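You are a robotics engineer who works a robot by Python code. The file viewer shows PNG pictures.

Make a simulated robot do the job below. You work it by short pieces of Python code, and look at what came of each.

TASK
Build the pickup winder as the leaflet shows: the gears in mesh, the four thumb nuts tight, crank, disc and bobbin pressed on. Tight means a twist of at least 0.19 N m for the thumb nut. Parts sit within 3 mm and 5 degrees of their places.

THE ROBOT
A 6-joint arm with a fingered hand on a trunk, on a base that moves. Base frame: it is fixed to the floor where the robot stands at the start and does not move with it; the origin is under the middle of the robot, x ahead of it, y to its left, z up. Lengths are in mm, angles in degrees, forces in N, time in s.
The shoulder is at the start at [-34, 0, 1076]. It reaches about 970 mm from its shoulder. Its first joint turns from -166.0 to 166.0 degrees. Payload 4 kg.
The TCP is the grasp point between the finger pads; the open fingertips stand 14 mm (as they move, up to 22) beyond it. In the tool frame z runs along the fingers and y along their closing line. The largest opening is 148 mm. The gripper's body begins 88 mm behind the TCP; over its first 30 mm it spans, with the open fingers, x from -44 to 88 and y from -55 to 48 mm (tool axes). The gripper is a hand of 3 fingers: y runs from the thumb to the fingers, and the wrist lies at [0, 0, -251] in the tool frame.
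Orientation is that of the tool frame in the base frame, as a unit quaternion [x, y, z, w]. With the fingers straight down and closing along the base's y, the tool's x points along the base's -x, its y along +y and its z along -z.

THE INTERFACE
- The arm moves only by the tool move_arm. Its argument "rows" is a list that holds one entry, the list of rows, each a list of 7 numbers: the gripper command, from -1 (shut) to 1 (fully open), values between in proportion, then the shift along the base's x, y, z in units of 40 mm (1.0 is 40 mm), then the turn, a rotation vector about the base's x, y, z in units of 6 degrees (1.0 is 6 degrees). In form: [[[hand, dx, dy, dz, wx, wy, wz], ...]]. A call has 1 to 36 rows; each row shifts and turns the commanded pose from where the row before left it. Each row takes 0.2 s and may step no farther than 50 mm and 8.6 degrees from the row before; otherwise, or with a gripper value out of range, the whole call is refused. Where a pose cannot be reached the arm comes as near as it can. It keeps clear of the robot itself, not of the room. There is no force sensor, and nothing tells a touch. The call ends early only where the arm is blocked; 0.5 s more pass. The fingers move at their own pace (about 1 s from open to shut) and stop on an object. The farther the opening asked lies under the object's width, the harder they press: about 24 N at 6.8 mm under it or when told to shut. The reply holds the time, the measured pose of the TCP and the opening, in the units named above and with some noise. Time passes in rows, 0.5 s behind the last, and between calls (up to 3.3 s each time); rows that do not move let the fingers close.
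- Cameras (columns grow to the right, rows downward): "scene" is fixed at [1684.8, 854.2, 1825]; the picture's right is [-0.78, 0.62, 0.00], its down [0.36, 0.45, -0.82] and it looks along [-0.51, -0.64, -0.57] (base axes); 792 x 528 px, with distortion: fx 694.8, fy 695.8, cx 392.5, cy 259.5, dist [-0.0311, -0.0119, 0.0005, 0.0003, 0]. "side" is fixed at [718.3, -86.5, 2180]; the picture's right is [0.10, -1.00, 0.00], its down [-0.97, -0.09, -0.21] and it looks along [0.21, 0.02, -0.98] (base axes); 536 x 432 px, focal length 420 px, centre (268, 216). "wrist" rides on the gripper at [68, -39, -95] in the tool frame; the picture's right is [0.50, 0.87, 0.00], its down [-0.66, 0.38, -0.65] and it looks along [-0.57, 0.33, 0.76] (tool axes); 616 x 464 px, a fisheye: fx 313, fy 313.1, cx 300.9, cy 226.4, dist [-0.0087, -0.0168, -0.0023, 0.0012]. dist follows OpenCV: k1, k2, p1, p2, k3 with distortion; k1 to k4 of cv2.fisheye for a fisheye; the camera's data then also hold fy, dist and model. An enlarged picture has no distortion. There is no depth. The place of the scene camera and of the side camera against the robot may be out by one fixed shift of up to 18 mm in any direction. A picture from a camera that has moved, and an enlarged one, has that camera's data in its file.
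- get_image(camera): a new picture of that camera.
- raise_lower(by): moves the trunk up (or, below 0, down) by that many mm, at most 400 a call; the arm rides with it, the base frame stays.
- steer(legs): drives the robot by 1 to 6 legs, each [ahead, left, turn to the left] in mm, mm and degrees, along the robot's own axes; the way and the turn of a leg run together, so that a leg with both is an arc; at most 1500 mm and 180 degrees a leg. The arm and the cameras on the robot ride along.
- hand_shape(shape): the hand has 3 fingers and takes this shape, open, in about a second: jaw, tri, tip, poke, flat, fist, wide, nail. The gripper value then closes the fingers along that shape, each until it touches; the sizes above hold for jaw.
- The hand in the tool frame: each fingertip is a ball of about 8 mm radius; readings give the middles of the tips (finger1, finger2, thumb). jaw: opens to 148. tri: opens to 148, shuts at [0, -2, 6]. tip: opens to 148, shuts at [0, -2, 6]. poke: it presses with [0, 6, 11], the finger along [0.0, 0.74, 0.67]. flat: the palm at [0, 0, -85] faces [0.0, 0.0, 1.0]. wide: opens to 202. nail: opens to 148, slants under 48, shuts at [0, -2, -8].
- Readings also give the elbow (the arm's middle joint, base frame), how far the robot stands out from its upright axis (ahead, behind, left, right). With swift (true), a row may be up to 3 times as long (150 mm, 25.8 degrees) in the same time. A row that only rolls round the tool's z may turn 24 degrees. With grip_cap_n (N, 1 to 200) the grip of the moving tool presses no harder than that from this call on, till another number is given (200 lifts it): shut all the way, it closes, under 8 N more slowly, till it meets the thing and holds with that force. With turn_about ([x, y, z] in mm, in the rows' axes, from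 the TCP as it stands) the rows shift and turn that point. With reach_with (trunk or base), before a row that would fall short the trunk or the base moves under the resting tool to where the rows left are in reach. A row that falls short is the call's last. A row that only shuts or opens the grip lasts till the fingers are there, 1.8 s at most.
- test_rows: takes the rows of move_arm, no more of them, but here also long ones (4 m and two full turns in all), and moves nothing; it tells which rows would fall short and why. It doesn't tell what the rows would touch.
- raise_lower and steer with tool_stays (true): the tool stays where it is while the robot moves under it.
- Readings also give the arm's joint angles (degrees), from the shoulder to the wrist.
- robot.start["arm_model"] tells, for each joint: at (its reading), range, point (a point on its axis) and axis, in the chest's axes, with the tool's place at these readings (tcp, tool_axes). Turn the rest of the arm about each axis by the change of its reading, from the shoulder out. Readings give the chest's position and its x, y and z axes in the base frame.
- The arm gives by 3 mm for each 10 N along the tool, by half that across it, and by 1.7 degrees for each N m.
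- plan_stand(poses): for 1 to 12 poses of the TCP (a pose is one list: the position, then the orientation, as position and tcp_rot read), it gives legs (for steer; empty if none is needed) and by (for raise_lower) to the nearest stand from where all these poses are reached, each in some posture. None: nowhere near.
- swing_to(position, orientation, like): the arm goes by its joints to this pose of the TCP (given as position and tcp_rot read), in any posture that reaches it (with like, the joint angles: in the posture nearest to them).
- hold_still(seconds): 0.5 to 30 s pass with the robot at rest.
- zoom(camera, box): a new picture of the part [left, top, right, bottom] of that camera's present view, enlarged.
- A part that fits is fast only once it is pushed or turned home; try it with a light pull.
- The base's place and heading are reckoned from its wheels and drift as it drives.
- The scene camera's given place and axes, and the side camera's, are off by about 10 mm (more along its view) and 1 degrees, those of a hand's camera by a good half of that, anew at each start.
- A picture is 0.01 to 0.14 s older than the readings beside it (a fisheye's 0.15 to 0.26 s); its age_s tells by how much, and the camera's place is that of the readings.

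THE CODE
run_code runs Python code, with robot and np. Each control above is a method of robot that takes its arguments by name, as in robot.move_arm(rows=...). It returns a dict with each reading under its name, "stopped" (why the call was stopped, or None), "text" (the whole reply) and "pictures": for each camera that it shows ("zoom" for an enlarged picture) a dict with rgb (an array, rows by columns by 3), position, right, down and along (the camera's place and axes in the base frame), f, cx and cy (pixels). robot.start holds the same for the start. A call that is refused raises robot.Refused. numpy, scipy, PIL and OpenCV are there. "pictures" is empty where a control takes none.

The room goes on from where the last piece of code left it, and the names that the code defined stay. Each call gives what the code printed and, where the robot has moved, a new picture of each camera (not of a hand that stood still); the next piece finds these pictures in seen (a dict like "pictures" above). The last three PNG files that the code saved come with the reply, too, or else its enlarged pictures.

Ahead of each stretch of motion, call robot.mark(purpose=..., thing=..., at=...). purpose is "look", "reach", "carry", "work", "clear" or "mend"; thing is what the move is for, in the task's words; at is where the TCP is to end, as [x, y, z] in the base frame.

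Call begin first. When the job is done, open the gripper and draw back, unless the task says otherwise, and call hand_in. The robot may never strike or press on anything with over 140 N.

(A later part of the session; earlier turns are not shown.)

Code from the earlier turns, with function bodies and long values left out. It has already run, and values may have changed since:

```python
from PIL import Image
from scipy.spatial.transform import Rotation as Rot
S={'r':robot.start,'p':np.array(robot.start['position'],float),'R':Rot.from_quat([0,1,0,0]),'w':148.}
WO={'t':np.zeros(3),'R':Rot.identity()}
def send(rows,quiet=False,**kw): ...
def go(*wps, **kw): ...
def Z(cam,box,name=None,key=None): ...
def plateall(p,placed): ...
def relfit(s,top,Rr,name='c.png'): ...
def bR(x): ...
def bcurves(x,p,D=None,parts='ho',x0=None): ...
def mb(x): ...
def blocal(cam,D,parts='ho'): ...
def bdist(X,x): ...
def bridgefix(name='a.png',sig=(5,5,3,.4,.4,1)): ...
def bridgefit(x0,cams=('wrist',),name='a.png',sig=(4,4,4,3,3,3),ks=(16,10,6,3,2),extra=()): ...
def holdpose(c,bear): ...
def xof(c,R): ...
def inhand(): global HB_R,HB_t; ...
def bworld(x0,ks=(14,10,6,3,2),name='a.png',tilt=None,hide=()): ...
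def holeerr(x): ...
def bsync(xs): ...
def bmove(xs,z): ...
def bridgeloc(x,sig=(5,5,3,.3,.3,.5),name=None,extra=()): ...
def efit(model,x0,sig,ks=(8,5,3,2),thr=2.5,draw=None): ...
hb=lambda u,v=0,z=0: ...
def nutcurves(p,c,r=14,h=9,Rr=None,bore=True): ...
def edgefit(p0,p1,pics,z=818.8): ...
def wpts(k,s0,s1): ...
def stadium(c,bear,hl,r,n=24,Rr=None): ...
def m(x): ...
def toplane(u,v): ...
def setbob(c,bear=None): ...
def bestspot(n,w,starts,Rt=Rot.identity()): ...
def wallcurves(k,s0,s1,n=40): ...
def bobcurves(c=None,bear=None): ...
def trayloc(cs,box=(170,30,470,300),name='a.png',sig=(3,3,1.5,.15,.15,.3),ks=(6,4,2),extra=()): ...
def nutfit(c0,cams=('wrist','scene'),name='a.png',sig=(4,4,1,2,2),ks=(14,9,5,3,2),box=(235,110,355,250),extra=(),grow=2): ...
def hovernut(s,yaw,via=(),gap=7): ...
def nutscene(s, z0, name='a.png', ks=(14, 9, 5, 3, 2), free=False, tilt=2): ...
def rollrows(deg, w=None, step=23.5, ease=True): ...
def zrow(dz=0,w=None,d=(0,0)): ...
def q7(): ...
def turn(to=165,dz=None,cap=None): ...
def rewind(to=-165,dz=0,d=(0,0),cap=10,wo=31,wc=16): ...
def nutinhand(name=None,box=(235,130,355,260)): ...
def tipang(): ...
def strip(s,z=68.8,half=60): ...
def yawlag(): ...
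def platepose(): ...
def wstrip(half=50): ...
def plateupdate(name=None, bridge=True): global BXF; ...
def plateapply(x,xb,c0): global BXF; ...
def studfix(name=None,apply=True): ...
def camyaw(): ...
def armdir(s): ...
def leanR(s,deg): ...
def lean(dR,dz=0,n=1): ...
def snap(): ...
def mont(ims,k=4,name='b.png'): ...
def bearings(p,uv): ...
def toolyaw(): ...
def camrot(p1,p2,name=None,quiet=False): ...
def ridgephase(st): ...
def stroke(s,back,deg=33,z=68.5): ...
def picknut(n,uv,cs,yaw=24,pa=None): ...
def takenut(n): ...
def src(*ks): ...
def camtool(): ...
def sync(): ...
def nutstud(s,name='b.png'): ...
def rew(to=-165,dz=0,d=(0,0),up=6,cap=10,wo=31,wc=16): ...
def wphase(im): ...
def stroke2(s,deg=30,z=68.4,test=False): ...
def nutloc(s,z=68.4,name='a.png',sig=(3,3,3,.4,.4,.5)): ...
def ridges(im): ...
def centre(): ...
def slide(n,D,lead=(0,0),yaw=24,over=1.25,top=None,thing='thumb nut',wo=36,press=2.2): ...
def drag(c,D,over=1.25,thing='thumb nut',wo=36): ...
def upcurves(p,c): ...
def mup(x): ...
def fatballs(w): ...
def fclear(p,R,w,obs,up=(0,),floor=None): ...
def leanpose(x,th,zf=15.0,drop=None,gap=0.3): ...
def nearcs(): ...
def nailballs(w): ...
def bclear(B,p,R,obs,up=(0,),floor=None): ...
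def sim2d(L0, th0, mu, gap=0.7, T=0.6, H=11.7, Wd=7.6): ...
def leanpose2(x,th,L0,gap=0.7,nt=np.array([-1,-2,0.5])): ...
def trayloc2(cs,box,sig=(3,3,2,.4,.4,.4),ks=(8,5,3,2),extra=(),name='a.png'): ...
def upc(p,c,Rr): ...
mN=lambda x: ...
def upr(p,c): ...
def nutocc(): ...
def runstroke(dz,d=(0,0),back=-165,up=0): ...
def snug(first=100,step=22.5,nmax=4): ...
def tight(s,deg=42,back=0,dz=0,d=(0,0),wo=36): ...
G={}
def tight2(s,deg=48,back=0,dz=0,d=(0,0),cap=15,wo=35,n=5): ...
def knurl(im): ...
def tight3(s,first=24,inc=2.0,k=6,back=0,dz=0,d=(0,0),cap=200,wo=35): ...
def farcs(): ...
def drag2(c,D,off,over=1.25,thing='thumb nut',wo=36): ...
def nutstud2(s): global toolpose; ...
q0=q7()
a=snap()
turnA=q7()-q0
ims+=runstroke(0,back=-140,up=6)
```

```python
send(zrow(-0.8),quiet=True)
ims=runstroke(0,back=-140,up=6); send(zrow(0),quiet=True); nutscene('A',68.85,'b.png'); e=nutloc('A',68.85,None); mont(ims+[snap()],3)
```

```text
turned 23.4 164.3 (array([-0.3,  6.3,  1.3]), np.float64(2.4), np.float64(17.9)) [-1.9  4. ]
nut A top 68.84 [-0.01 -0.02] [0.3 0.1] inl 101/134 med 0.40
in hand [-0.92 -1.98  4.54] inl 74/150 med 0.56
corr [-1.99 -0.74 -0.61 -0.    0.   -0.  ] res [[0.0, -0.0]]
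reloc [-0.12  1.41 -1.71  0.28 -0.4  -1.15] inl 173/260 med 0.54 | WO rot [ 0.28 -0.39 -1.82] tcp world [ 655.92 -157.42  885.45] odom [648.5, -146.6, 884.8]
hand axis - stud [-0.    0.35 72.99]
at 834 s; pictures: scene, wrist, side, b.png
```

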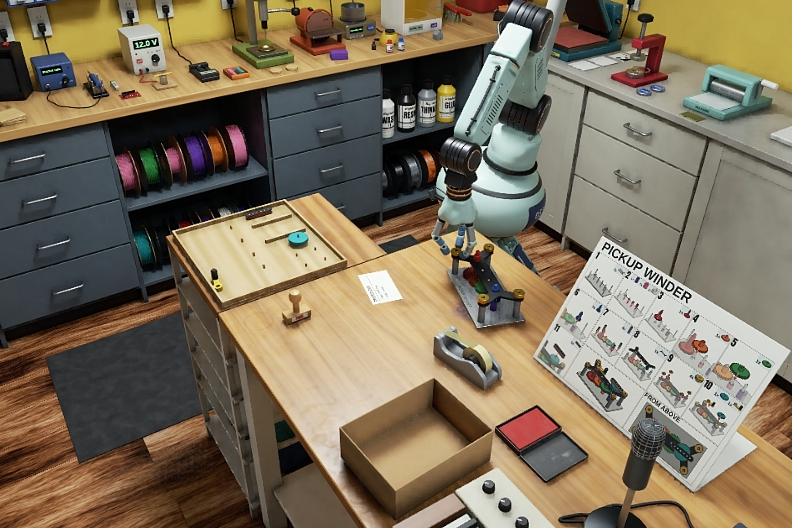

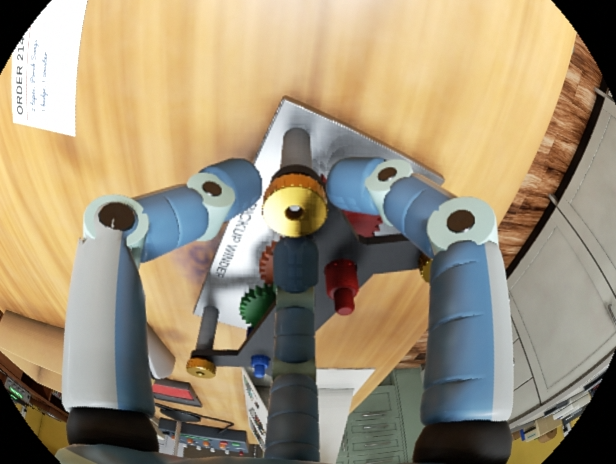

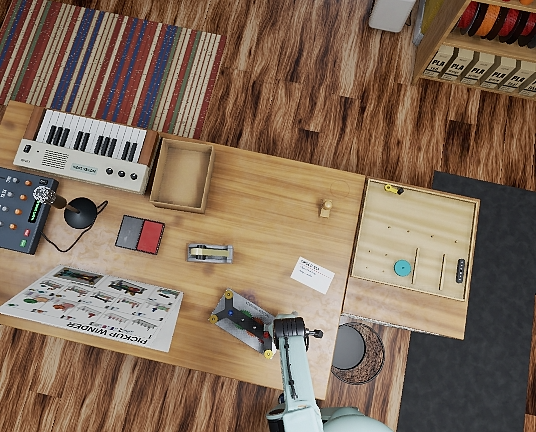

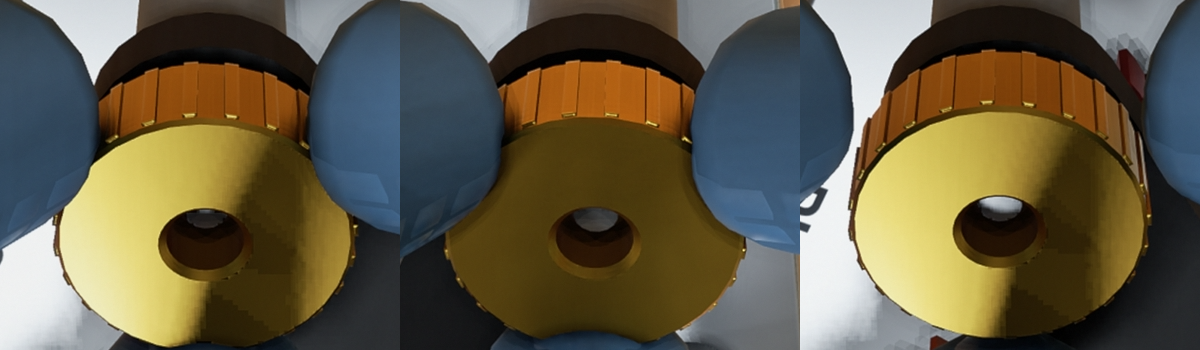

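```python
send(zrow(-0.6),quiet=True); r=send(zrow(0,16),quiet=True,grip_cap_n=10)
snug(115,nmax=5); nutscene('A',68.35,'b.png')
```

```text
-140.0 [0.02 0.48] (array([-1. ,  4.1,  0. ]), np.float64(1.0), np.float64(17.9))
-24.6 23.2 ridge -5.9 1.07 (array([-3.3, -1.3,  0. ]), np.float64(-1.5), np.float64(18.0))
-2.0 24.0 ridge -1.4 0.71 (array([-0.6,  2. ,  0. ]), np.float64(0.5), np.float64(17.8))
20.4 24.0 ridge -1.8 0.56 (array([-0.6,  3.7,  0. ]), np.float64(1.0), np.float64(17.6))
42.2 24.0 ridge -2.9 0.63 (array([-1.9,  2.1,  0. ]), np.float64(0.1), np.float64(17.6))
64.9 23.7 ridge -5.1 0.54 (array([-1.9,  4.6,  0. ]), np.float64(0.9), np.float64(18.1))
nut A top 68.60 [ 0.02 -0.01] [ 1.4 -0.8] inl 57/96 med 0.56
at 842 s; pictures: scene, wrist, side, b.png
```

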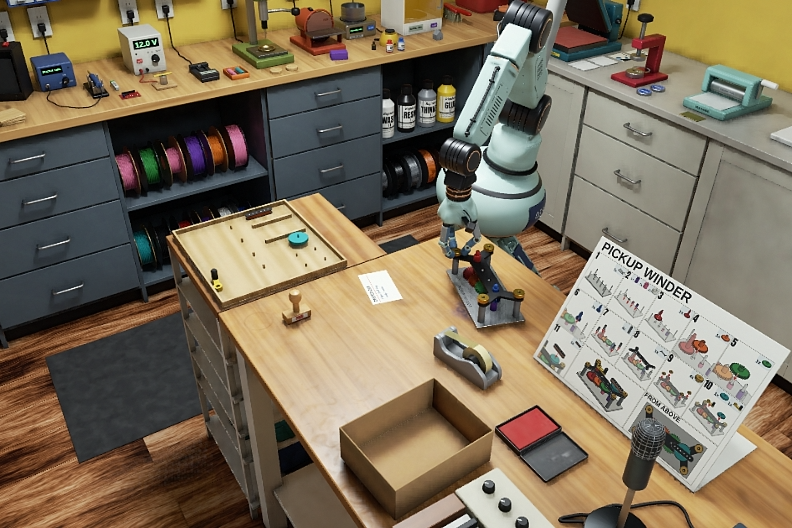

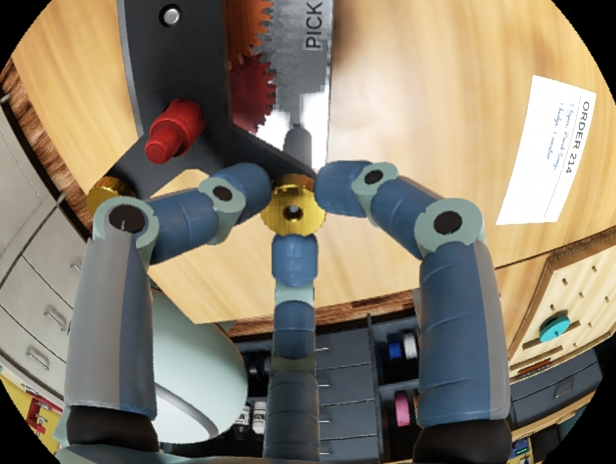

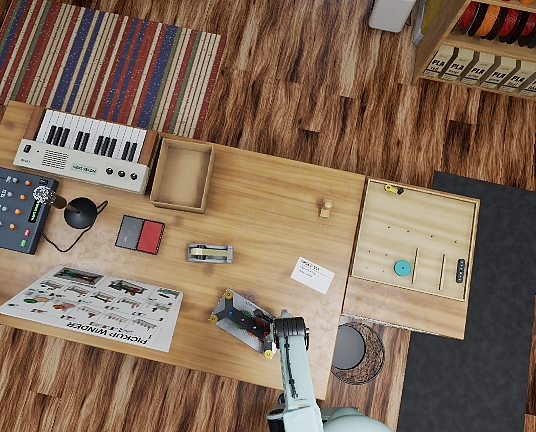

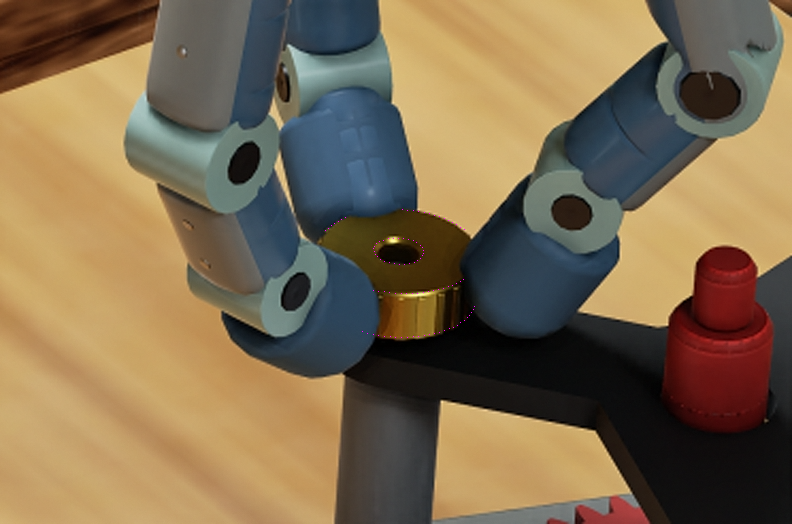

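```python
snug(22.5,nmax=2)
```

```text
64.9 [-2.    0.55] (array([-1.9,  4.6,  0. ]), np.float64(0.9), np.float64(18.1))
87.4 23.7 ridge -2.4 0.36 (array([-5.6,  1. ,  0. ]), np.float64(-1.5), np.float64(18.1))
109.8 23.4 ridge -4.2 0.44 (array([-5.6, -2. ,  0. ]), np.float64(-2.5), np.float64(18.0))
at 845 s; pictures: scene, wrist, side, b.png
```

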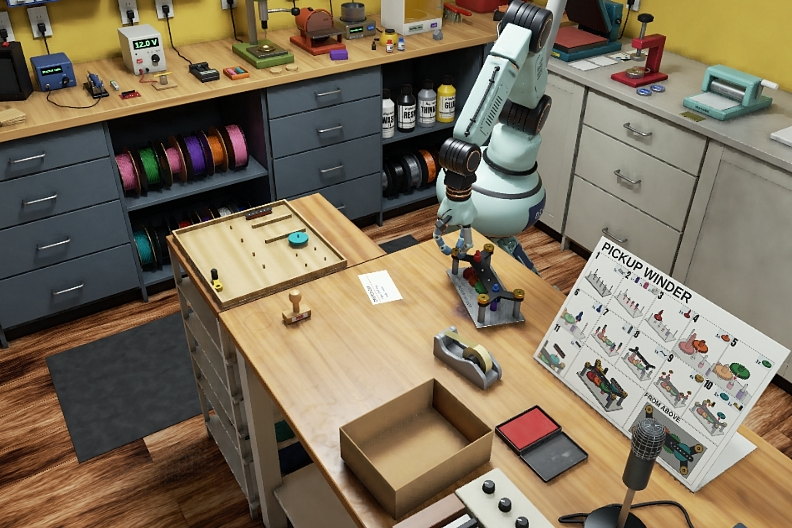

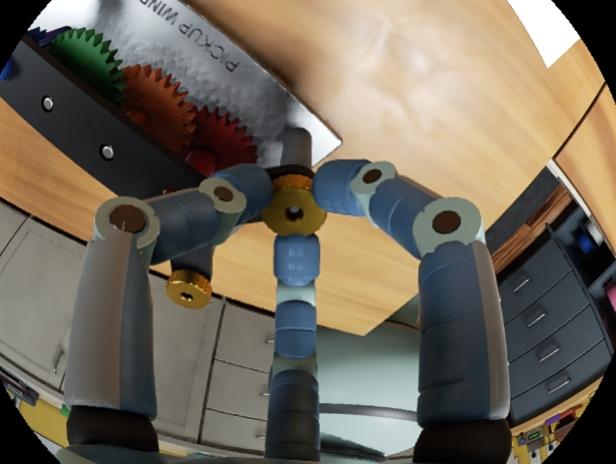

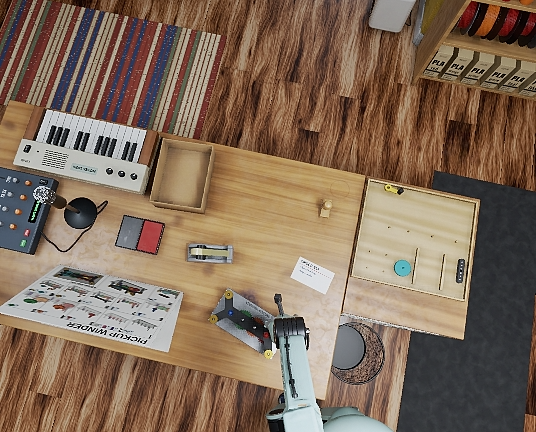

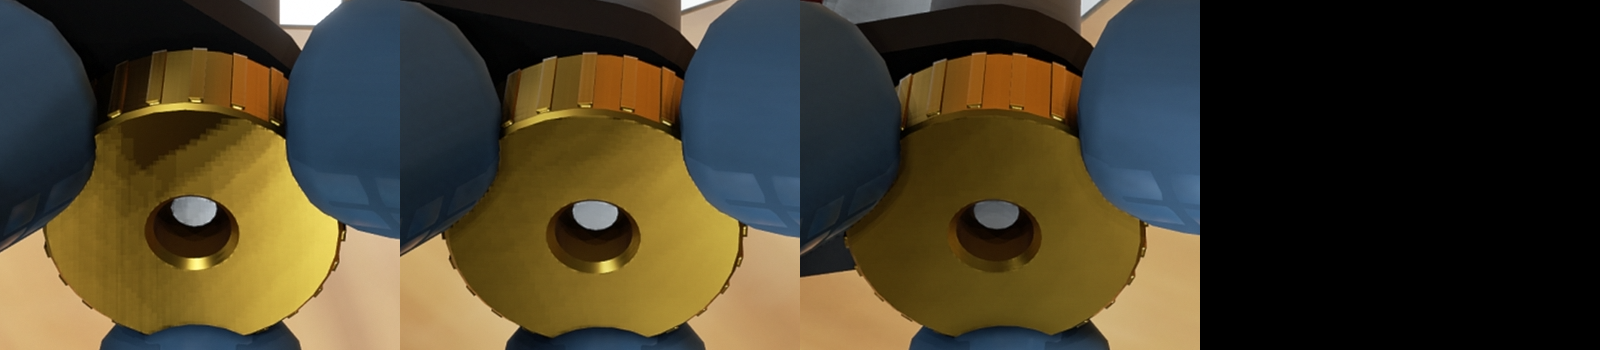

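```python
send(zrow(0,33),quiet=True); go(dict(d=[0,0,-1.2],R=Rot.from_euler('z',-3,degrees=True)*WO['R']*S['R'],n=1),dict(n=3))
nutscene('A',68.35,'b.png'); e=nutloc('A',68.3); print(q7(),toolyaw()); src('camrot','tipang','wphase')
```

```text
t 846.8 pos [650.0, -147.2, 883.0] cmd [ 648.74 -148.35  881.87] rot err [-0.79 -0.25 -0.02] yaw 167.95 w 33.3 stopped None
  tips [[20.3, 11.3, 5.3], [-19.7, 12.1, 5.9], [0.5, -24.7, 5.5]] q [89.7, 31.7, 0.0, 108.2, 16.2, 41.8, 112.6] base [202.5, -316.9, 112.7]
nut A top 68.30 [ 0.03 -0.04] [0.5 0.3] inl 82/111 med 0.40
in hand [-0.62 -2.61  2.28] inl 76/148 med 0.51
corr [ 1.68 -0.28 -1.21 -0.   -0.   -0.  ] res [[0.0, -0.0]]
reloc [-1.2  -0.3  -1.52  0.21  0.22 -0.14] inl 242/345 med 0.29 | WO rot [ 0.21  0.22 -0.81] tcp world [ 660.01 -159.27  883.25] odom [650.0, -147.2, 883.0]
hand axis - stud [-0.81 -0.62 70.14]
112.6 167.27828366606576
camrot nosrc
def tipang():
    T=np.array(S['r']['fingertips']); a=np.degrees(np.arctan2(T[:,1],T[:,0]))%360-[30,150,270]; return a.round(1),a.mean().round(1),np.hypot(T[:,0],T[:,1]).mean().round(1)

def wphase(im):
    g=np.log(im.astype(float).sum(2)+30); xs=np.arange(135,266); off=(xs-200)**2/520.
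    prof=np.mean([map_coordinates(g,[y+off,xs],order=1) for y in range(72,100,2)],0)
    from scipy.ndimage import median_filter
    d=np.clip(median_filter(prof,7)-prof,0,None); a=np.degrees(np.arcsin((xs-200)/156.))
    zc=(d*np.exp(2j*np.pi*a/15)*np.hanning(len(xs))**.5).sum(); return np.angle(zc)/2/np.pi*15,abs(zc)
at 847 s; pictures: scene, wrist, side, b.png, a.png
```

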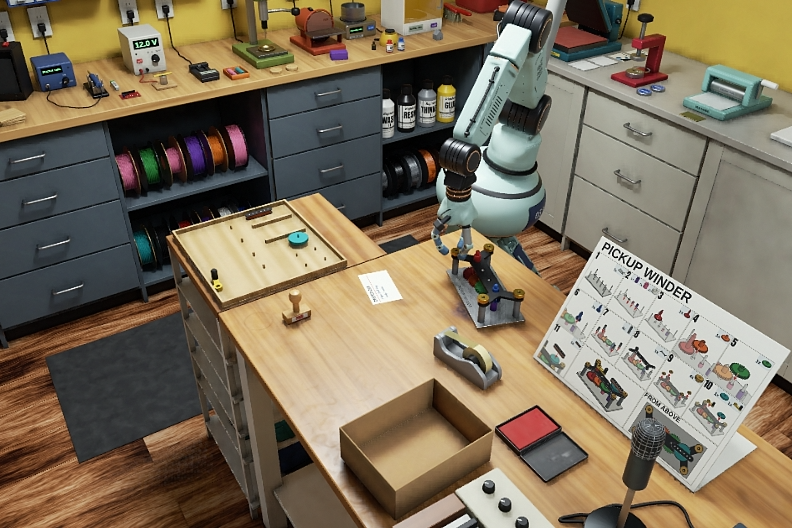

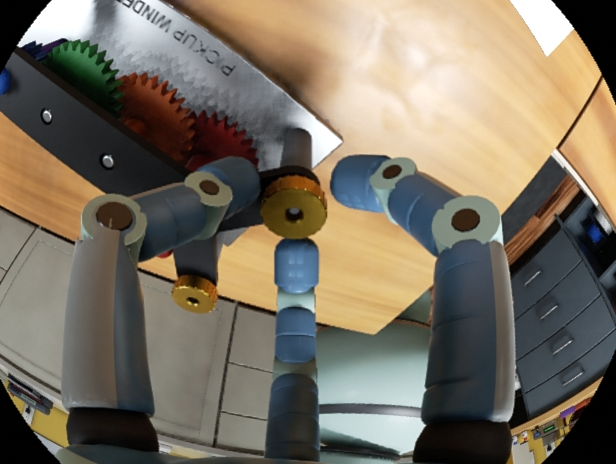

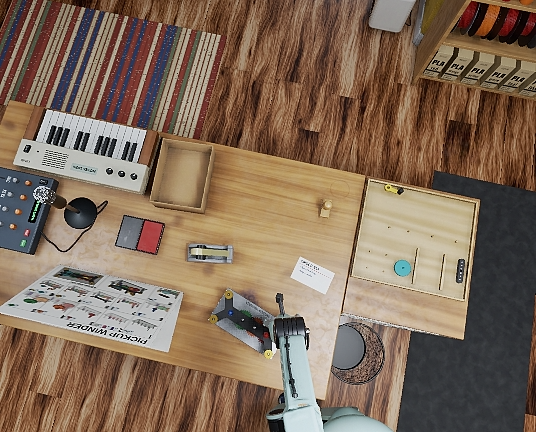

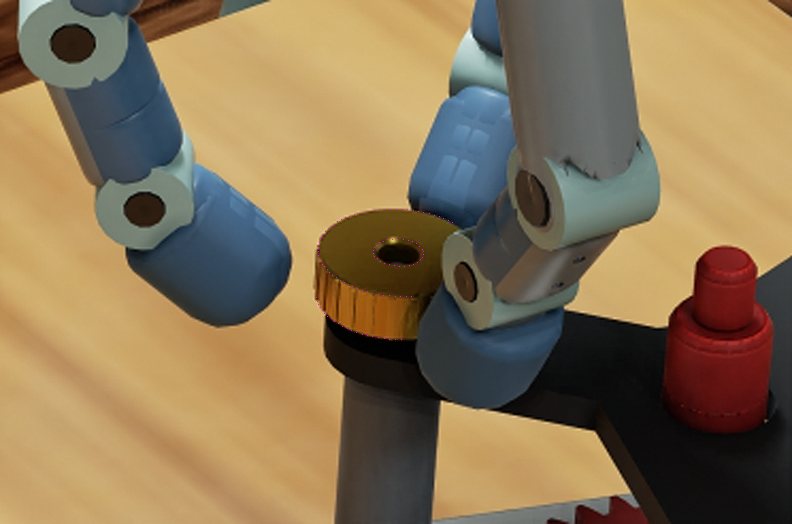

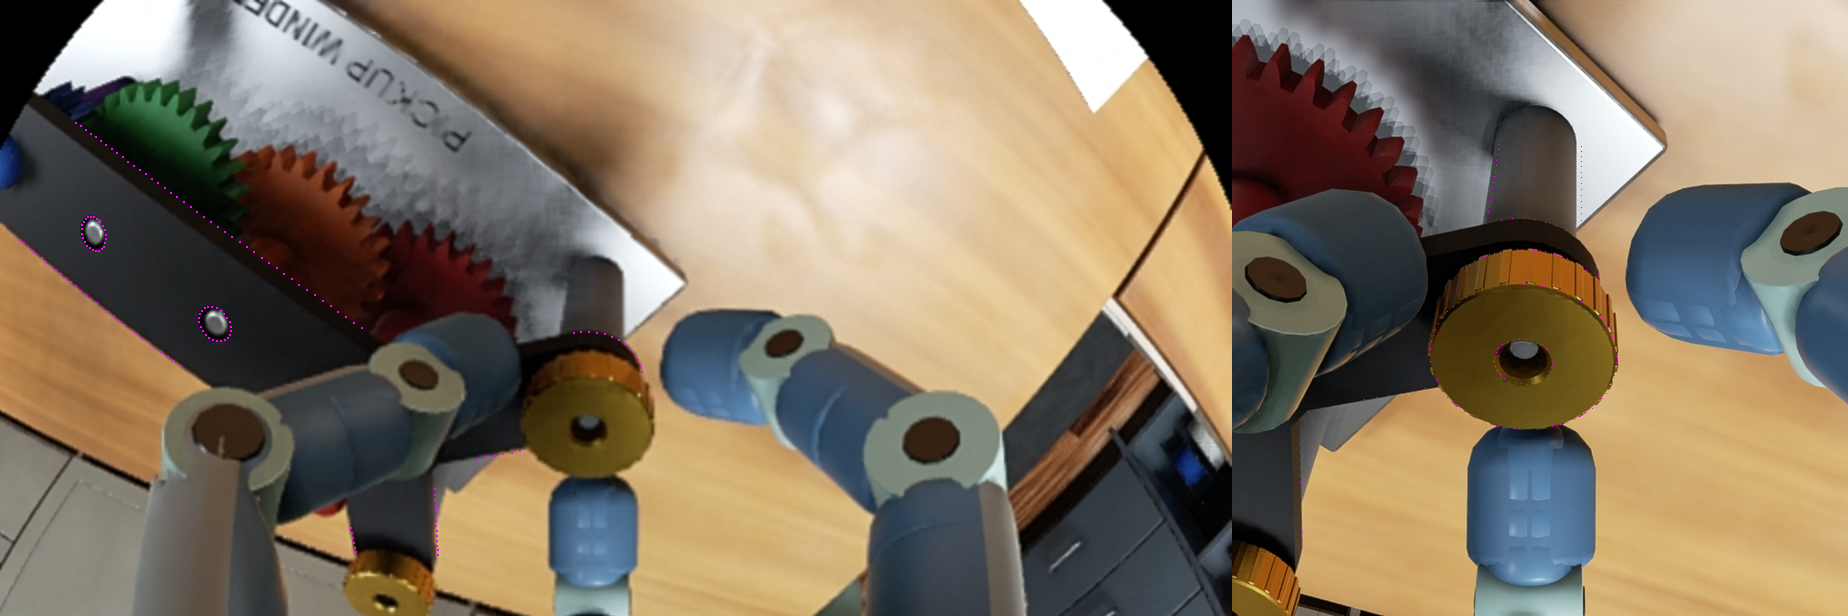

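```python
ims=tight2('A',deg=30,back=0,dz=0.2,d=(0.7,0.5),cap=200,n=4)
```

```text
start 167.3 112.5
gripped 112.5 (array([-2. , -2.2, -0.3]), np.float64(-1.5), np.float64(17.7)) 21.6
twisted 142.3 (array([-12.9, -13.1,   1. ]), np.float64(-8.3), np.float64(17.4)) 21.2
held 142.3 (array([ -9.3, -10. ,   1. ]), np.float64(-6.1), np.float64(17.3))
open 142.5 137.4 (array([-0.6,  0.7, -2.6]), np.float64(-0.9), np.float64(25.8))
camrot [-0.02  0.05 -0.14 -0.71  0.25 -0.01] n 640 285 med 0.108 -> 0.080 +- 0.001 Nm
camrot [-0.01  0.07 -0.18 -0.81  0.48 -0.05] n 571 253 med 0.143 -> 0.106 +- 0.002 Nm
at 852 s; pictures: scene, wrist, side, b.png
```

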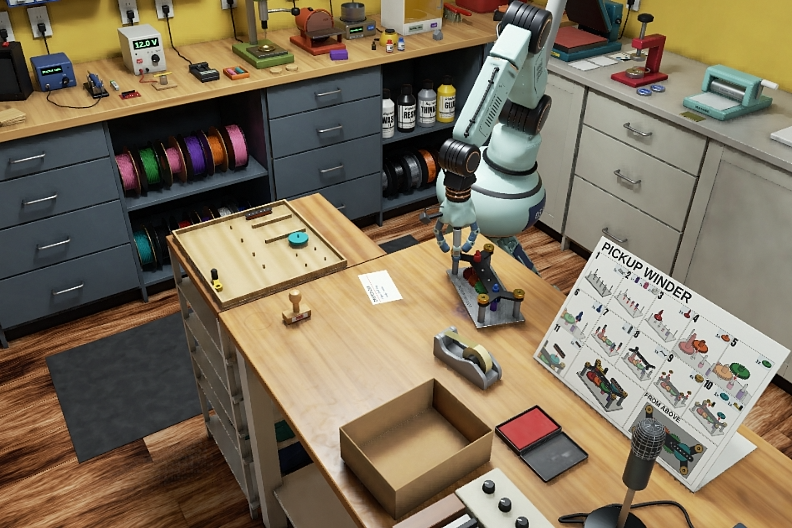

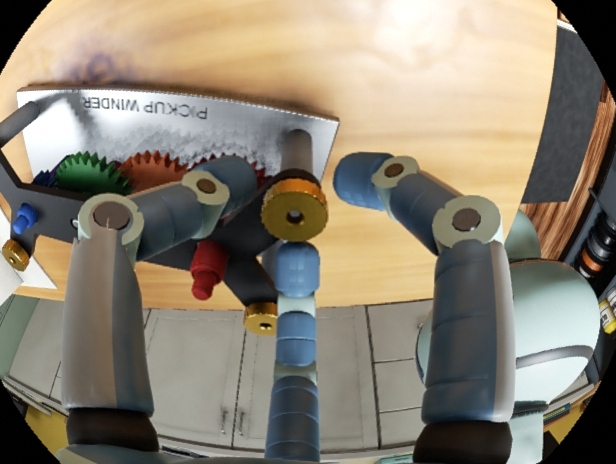

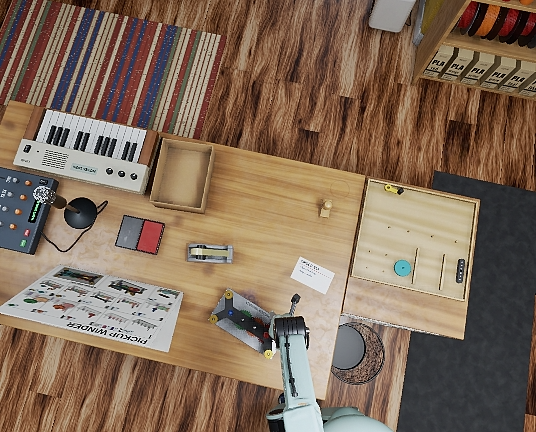

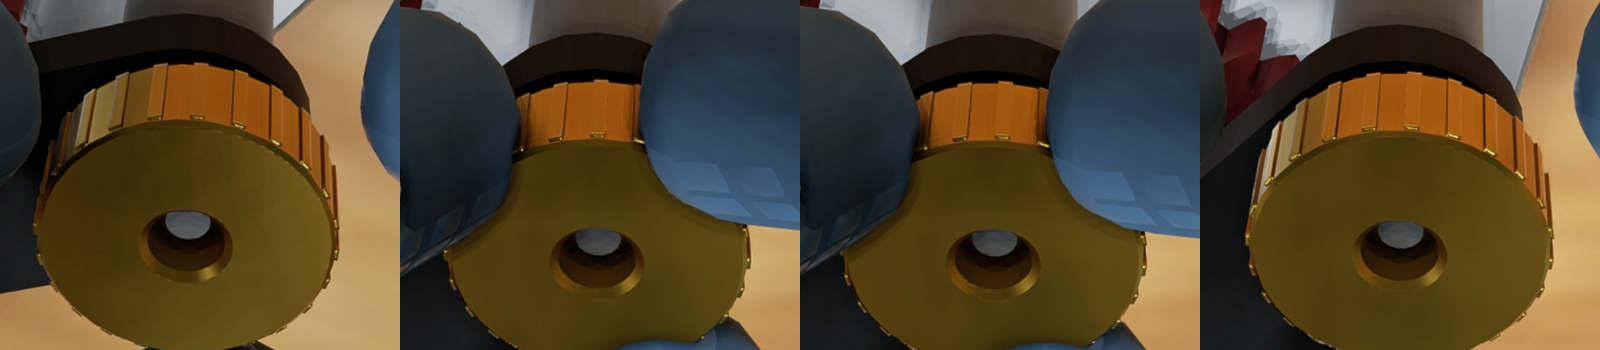

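```python
e=nutloc('A',68.3)
```

```text
in hand [-1.04 -1.88  1.3 ] inl 78/150 med 0.55
corr [ 1.38 -0.89 -1.35 -0.   -0.   -0.  ] res [[0.0, -0.0]]
reloc [-0.96  0.25 -1.26  0.37  0.3  -0.06] inl 221/291 med 0.37 | WO rot [ 0.37  0.3  -0.72] tcp world [ 659.25 -159.83  880.96] odom [649.3, -147.7, 880.6]
hand axis - stud [-0.59  0.23 68.64]
at 852 s; pictures: a.png
```

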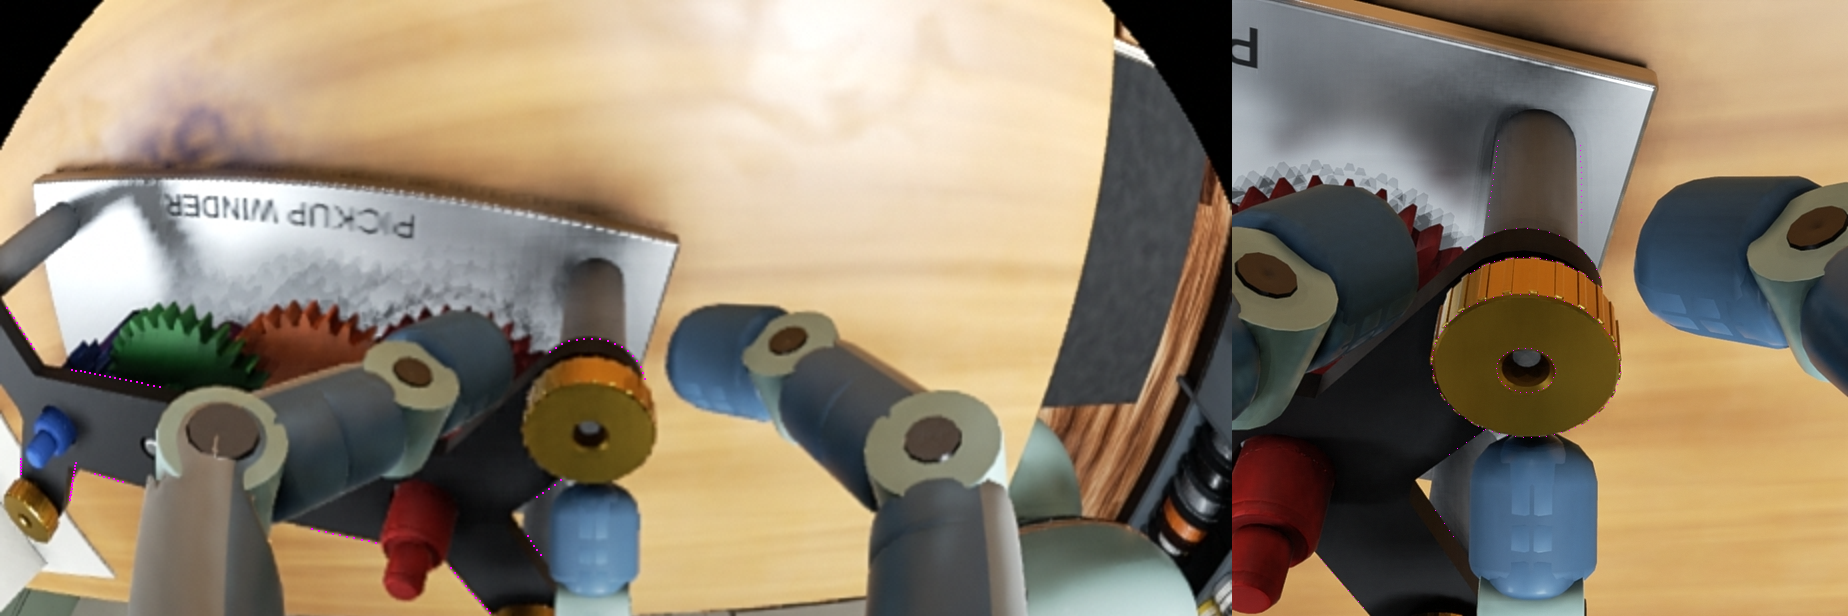

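```python
ims=tight2('A',deg=30,back=30,dz=0.9,d=(0.3,0.0),cap=200,n=4)
```

```text
start 167.3 113.7
gripped 113.8 (array([-1.4,  0.9, -0.3]), np.float64(-0.3), np.float64(17.6)) 20.3
twisted 142.9 (array([-20.2, -18.2,  -0.4]), np.float64(-12.9), np.float64(16.8)) 20.4
held 142.8 (array([-16.1, -14.1,  -0.4]), np.float64(-10.2), np.float64(16.8))
open 143.3 137.5 (array([-1.8, -0.1,  0.2]), np.float64(-0.5), np.float64(25.4))
camrot [-0.04 -0.03 -0.14 -1.06  0.75  1.34] n 618 296 med 0.109 -> 0.081 +- 0.002 Nm
camrot [-0.04 -0.02 -0.26 -1.24  0.65  1.4 ] n 589 267 med 0.109 -> 0.155 +- 0.002 Nm
at 858 s; pictures: scene, wrist, side, b.png
```

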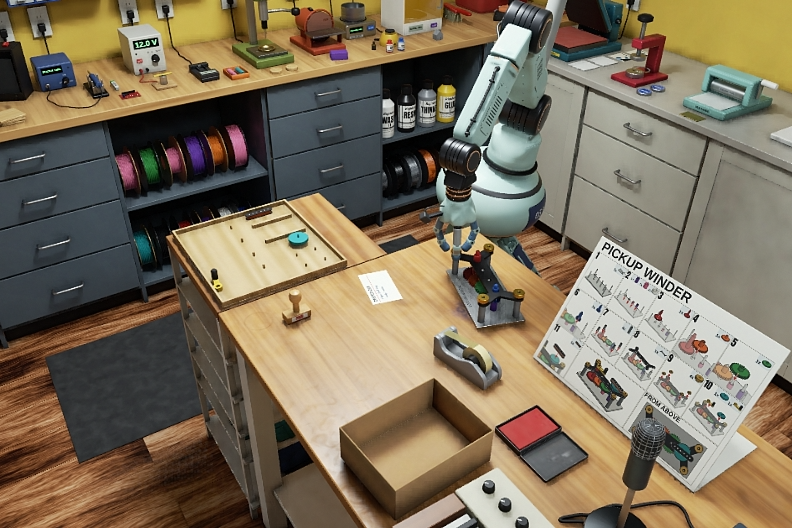

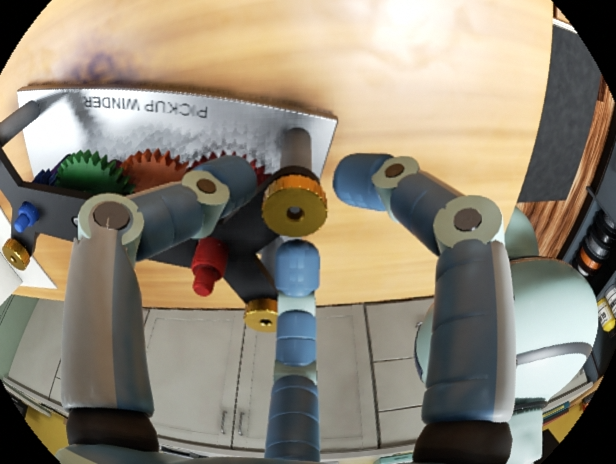

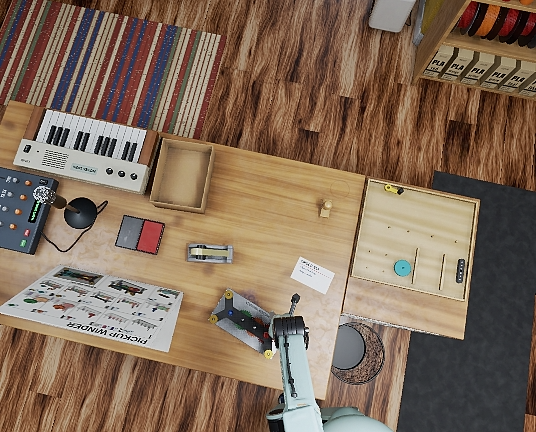

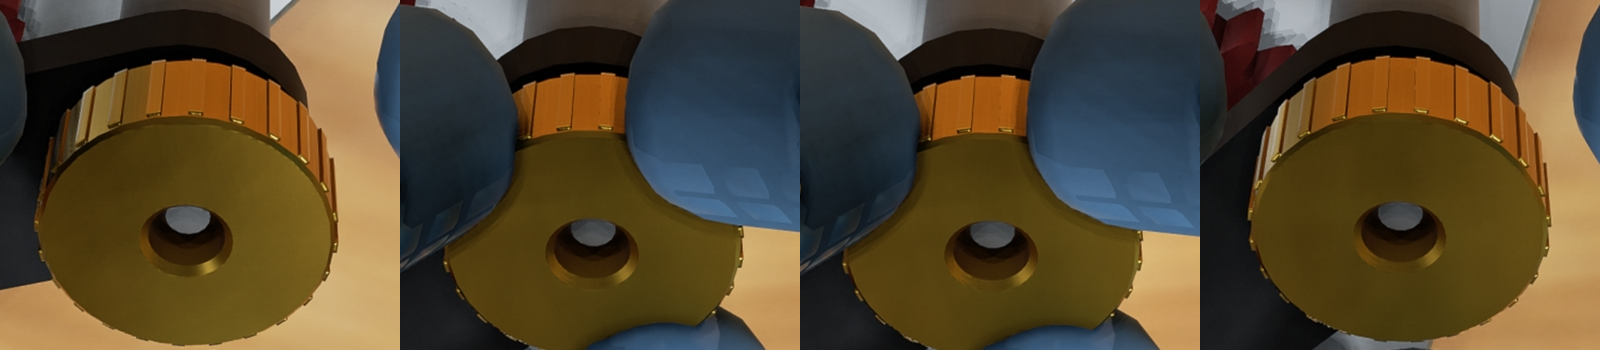

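```python
ims=tight2('A',deg=30,back=30,dz=-0.3,d=(0.0,0.0),cap=200,n=4)
```

```text
start 167.3 114.6
gripped 114.8 (array([2.9, 1.5, 2.6]), np.float64(2.4), np.float64(17.7)) 23.0
twisted 144.7 (array([-13.7, -16.7,  -2.7]), np.float64(-11.0), np.float64(17.2)) 22.3
held 144.6 (array([-12.7, -16.7,  -2.7]), np.float64(-10.7), np.float64(16.7))
open 144.7 137.4 (array([-0.8, -0.6, -0.7]), np.float64(-0.7), np.float64(25.2))
camrot [-0.01  0.04  0.04  0.15  0.96  1.11] n 615 295 med 0.092 -> -0.025 +- 0.001 Nm
camrot [ 0.    0.02 -0.03 -0.12  0.85  1.29] n 615 308 med 0.097 -> 0.020 +- 0.001 Nm
at 865 s; pictures: scene, wrist, side, b.png
```

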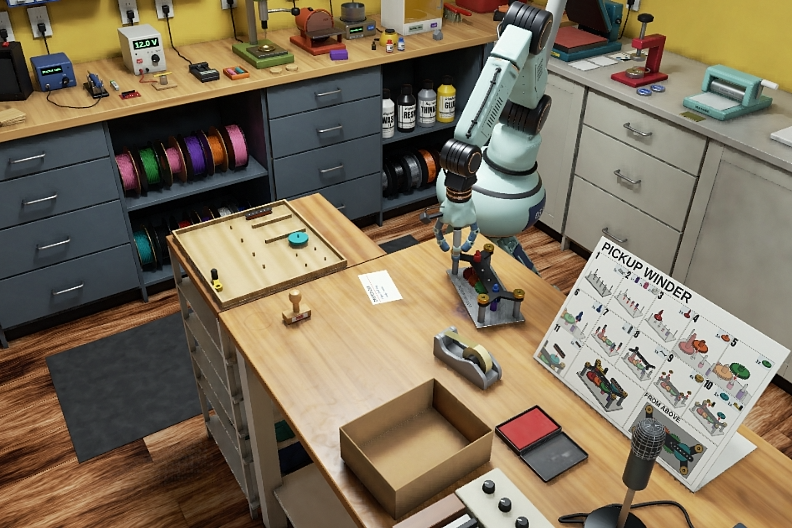

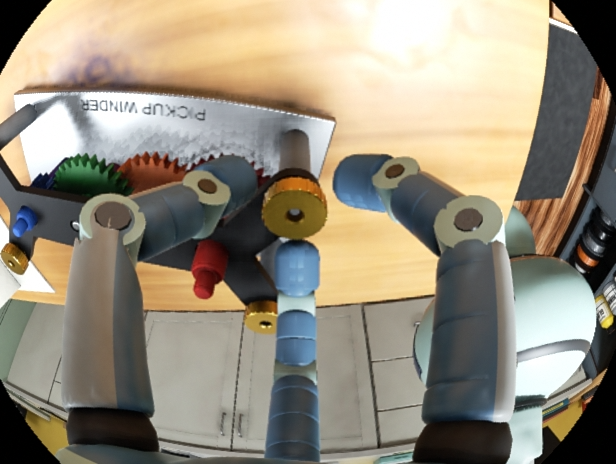

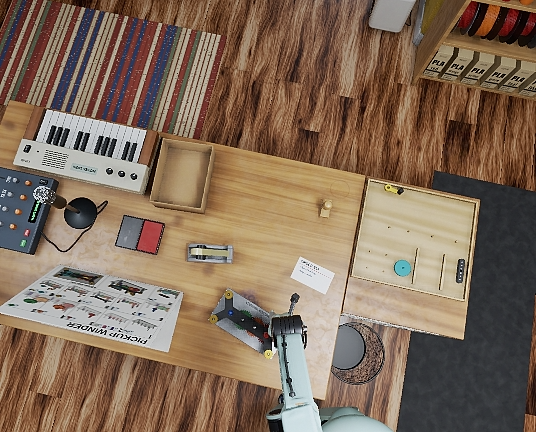

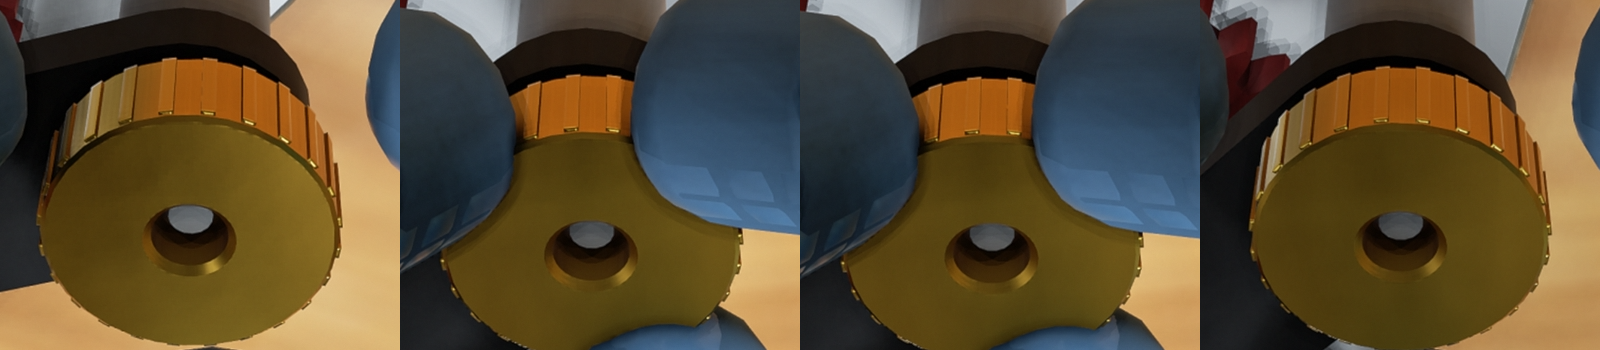

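```python
def enh(im,box,s):
    a=np.array(Image.fromarray(im).crop(box).resize(((box[2]-box[0])*s,(box[3]-box[1])*s),Image.BICUBIC)).astype(float)
    return np.clip(255*(a/160)**.6,0,255).astype(np.uint8)
Image.fromarray(np.hstack([enh(ims[0],(130,185,250,295),6),enh(ims[3],(141,190,261,300),6)])).save('a.png')
pz=Z('wrist',(270,190,320,240)); Image.fromarray(np.clip(255*(pz['rgb']/160.)**.6,0,255).astype(np.uint8)).save('b.png')
u=plateupdate(); print(S['r']['joints'] if 'joints' in S['r'] else S['r'].keys())
```

```text
plate [-0.14  0.31  0.07] inl 178/277 med 0.32 bridge [0.05 0.01 0.06] inl 435/446 med 0.23
dict_keys(['stopped', 'text', 'time_s', 'position', 'tcp_rot', 'width', 'shape', 'fingertips', 'joint angles', 'elbow', "joints allow a turn about the tool's z of", 'trunk travel left (down, up)', 'robot x, y, heading', 'stands out', 'chest position', 'chest axes', 'pictures'])
at 865 s; pictures: a.png, b.png
```

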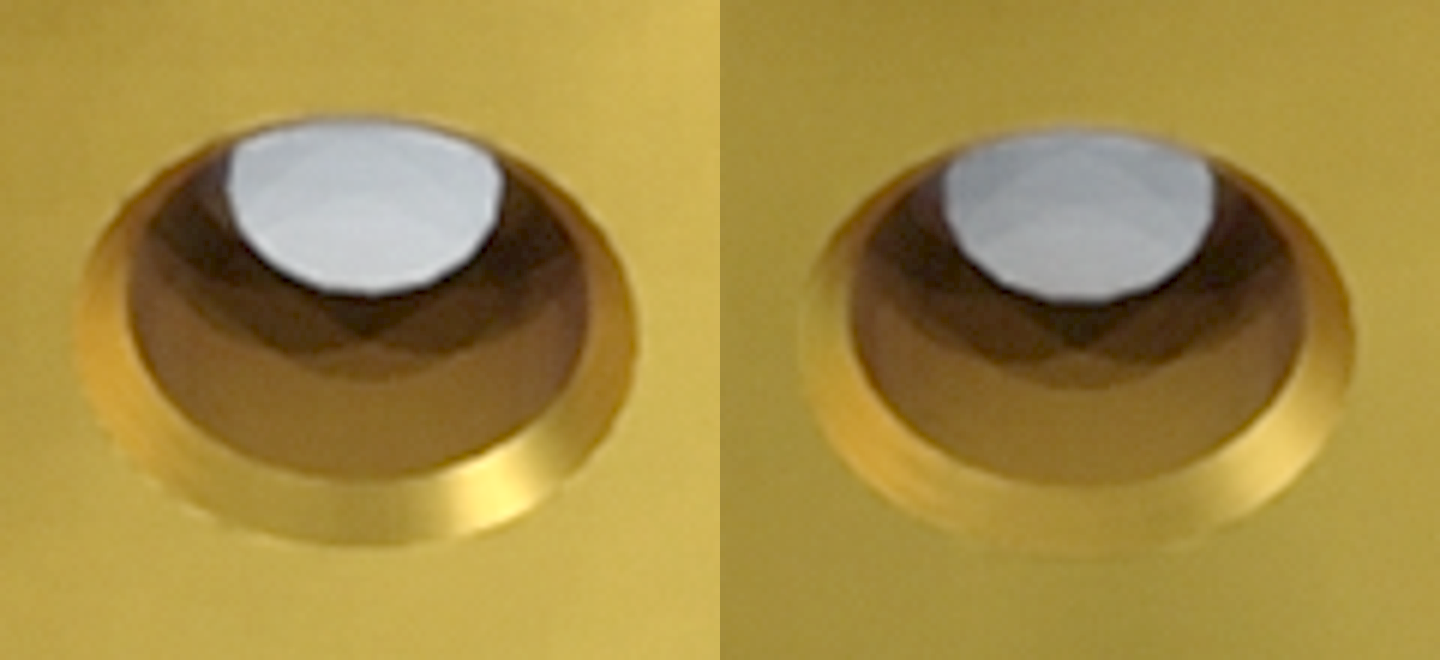

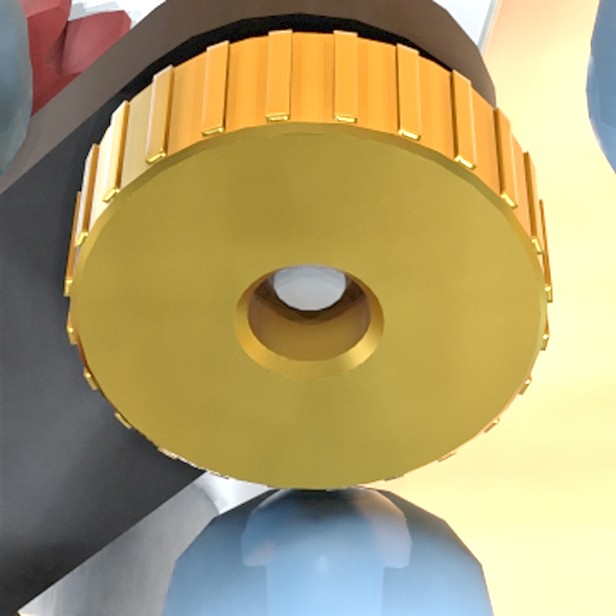

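```python
print(S['r']['text'][:1500]); print([k for k in G.keys()])
import inspect
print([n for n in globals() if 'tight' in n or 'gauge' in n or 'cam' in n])
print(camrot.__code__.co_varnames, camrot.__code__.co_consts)
```

```text
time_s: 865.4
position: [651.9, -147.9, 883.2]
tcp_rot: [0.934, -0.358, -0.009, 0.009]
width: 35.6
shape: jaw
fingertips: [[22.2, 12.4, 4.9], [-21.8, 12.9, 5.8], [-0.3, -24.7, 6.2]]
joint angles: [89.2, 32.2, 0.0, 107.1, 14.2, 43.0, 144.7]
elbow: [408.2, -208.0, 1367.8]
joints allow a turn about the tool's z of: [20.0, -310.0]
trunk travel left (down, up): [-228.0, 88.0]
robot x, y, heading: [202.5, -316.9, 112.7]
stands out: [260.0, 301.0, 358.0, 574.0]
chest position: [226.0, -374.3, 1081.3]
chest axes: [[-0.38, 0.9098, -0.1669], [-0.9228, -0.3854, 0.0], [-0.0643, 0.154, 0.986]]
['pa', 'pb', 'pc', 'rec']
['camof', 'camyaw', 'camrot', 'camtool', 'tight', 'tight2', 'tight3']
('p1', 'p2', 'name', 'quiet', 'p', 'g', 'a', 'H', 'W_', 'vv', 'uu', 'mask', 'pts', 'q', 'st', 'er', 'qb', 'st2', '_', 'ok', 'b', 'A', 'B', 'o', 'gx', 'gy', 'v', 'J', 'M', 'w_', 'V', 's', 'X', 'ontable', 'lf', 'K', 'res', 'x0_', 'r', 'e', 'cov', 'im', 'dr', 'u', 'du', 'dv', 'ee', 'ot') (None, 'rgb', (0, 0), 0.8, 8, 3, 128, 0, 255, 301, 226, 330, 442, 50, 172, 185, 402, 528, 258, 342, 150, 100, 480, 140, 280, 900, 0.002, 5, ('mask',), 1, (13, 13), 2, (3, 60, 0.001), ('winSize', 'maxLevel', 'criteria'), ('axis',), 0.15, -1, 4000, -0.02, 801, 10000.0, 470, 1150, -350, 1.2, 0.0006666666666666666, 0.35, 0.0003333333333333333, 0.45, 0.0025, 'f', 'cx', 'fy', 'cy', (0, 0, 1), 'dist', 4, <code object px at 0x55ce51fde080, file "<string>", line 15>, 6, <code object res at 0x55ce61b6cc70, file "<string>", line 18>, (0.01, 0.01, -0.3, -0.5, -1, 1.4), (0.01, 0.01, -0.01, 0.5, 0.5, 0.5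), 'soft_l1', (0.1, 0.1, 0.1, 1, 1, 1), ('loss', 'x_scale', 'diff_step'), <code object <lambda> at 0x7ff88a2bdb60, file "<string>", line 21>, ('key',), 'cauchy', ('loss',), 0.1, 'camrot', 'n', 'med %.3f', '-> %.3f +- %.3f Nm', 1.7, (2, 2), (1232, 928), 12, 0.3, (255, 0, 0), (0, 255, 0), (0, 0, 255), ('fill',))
at 865 s; pictures: none, as the robot has not moved
```

```python
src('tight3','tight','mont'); e=nutloc('A',68.3,None)
```

```text
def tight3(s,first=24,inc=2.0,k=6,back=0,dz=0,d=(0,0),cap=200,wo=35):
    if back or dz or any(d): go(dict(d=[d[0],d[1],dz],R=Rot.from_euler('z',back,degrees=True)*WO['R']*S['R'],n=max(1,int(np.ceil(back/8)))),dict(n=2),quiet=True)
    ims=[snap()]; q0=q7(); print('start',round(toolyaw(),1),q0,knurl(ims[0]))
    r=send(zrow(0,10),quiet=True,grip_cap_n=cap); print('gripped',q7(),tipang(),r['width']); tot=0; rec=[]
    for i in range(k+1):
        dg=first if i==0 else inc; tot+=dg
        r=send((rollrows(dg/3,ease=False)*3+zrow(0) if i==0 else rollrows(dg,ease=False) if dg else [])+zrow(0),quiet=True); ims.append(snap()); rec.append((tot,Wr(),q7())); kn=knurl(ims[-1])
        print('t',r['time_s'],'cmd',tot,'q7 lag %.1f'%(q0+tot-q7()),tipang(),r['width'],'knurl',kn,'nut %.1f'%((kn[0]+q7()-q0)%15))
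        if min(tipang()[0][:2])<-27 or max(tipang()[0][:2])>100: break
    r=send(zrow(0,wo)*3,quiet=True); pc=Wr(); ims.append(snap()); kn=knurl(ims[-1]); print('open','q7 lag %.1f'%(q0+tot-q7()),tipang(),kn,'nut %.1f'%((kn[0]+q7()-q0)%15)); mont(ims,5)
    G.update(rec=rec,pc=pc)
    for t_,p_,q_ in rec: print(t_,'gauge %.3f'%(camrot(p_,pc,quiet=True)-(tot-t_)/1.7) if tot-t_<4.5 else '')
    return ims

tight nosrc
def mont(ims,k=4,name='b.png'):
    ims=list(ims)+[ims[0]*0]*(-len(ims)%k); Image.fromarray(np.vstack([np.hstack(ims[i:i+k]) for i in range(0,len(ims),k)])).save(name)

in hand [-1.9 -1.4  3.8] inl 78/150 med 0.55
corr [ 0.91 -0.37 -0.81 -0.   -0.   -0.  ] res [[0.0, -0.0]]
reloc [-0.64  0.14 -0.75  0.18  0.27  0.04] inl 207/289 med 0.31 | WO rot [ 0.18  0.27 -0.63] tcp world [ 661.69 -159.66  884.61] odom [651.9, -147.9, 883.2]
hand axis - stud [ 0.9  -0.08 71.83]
at 865 s; pictures: 1896_zoom.png, 1897_zoom.png
```

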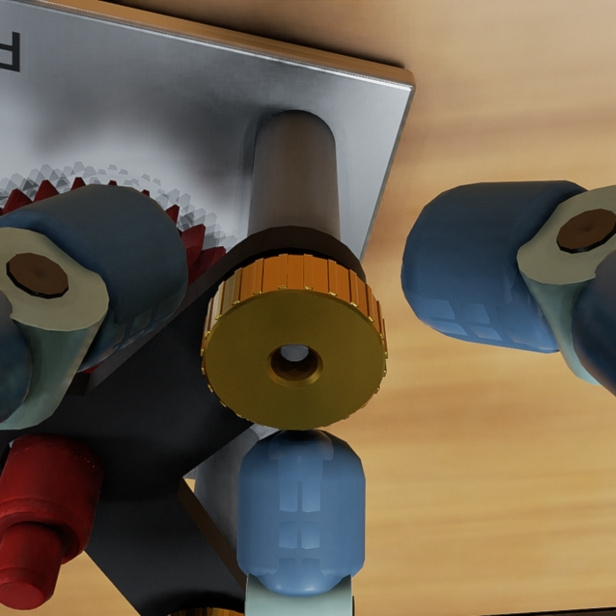

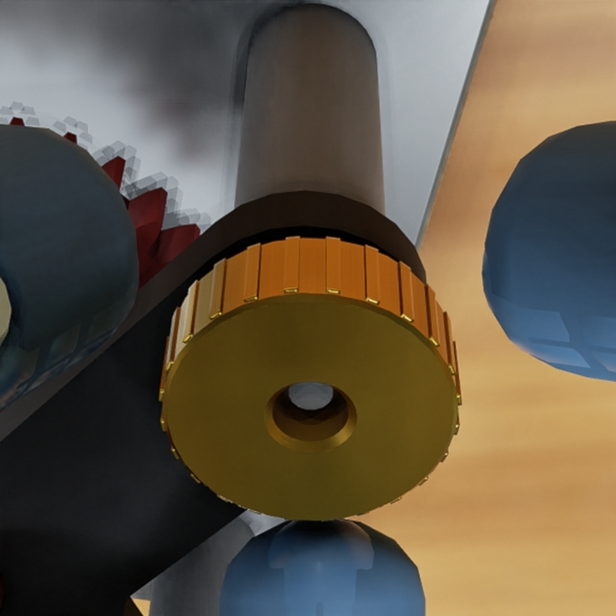

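```python
ims=tight2('A',deg=37,back=30,dz=-1.3,d=(-0.7,0.0),cap=200,n=4); print([knurl(i) for i in ims]); print(S['r']['joint angles'],S['r']['chest position'])
```

```text
start 167.3 115.9
gripped 116.0 (array([ 0.1,  2.1, -0.7]), np.float64(0.5), np.float64(17.0)) 18.2
twisted 152.5 (array([-18.2, -18.4,   2.5]), np.float64(-11.4), np.float64(15.1)) 18.1
held 152.6 (array([ -9.9, -12.9,   2.5]), np.float64(-6.8), np.float64(15.2))
open 153.1 130.2 (array([ 2.8, -1.5,  1.4]), np.float64(0.9), np.float64(25.6))
camrot [ 0.12  0.42 -0.12  1.09  3.96 -1.77] n 485 189 med 0.288 -> 0.072 +- 0.004 Nm
camrot [-0.   -0.01 -0.53 -1.43  1.69  1.28] n 434 164 med 0.128 -> 0.310 +- 0.004 Nm
[(np.float64(6.9), 191, 230), (np.float64(5.2), 252, 184), (np.float64(-2.6), 258, 205), (nan, 0, 0)]
[88.7, 32.0, 0.0, 107.3, 13.3, 42.7, 153.1] [226.3, -375.3, 1080.7]
at 872 s; pictures: scene, wrist, side, b.png
```

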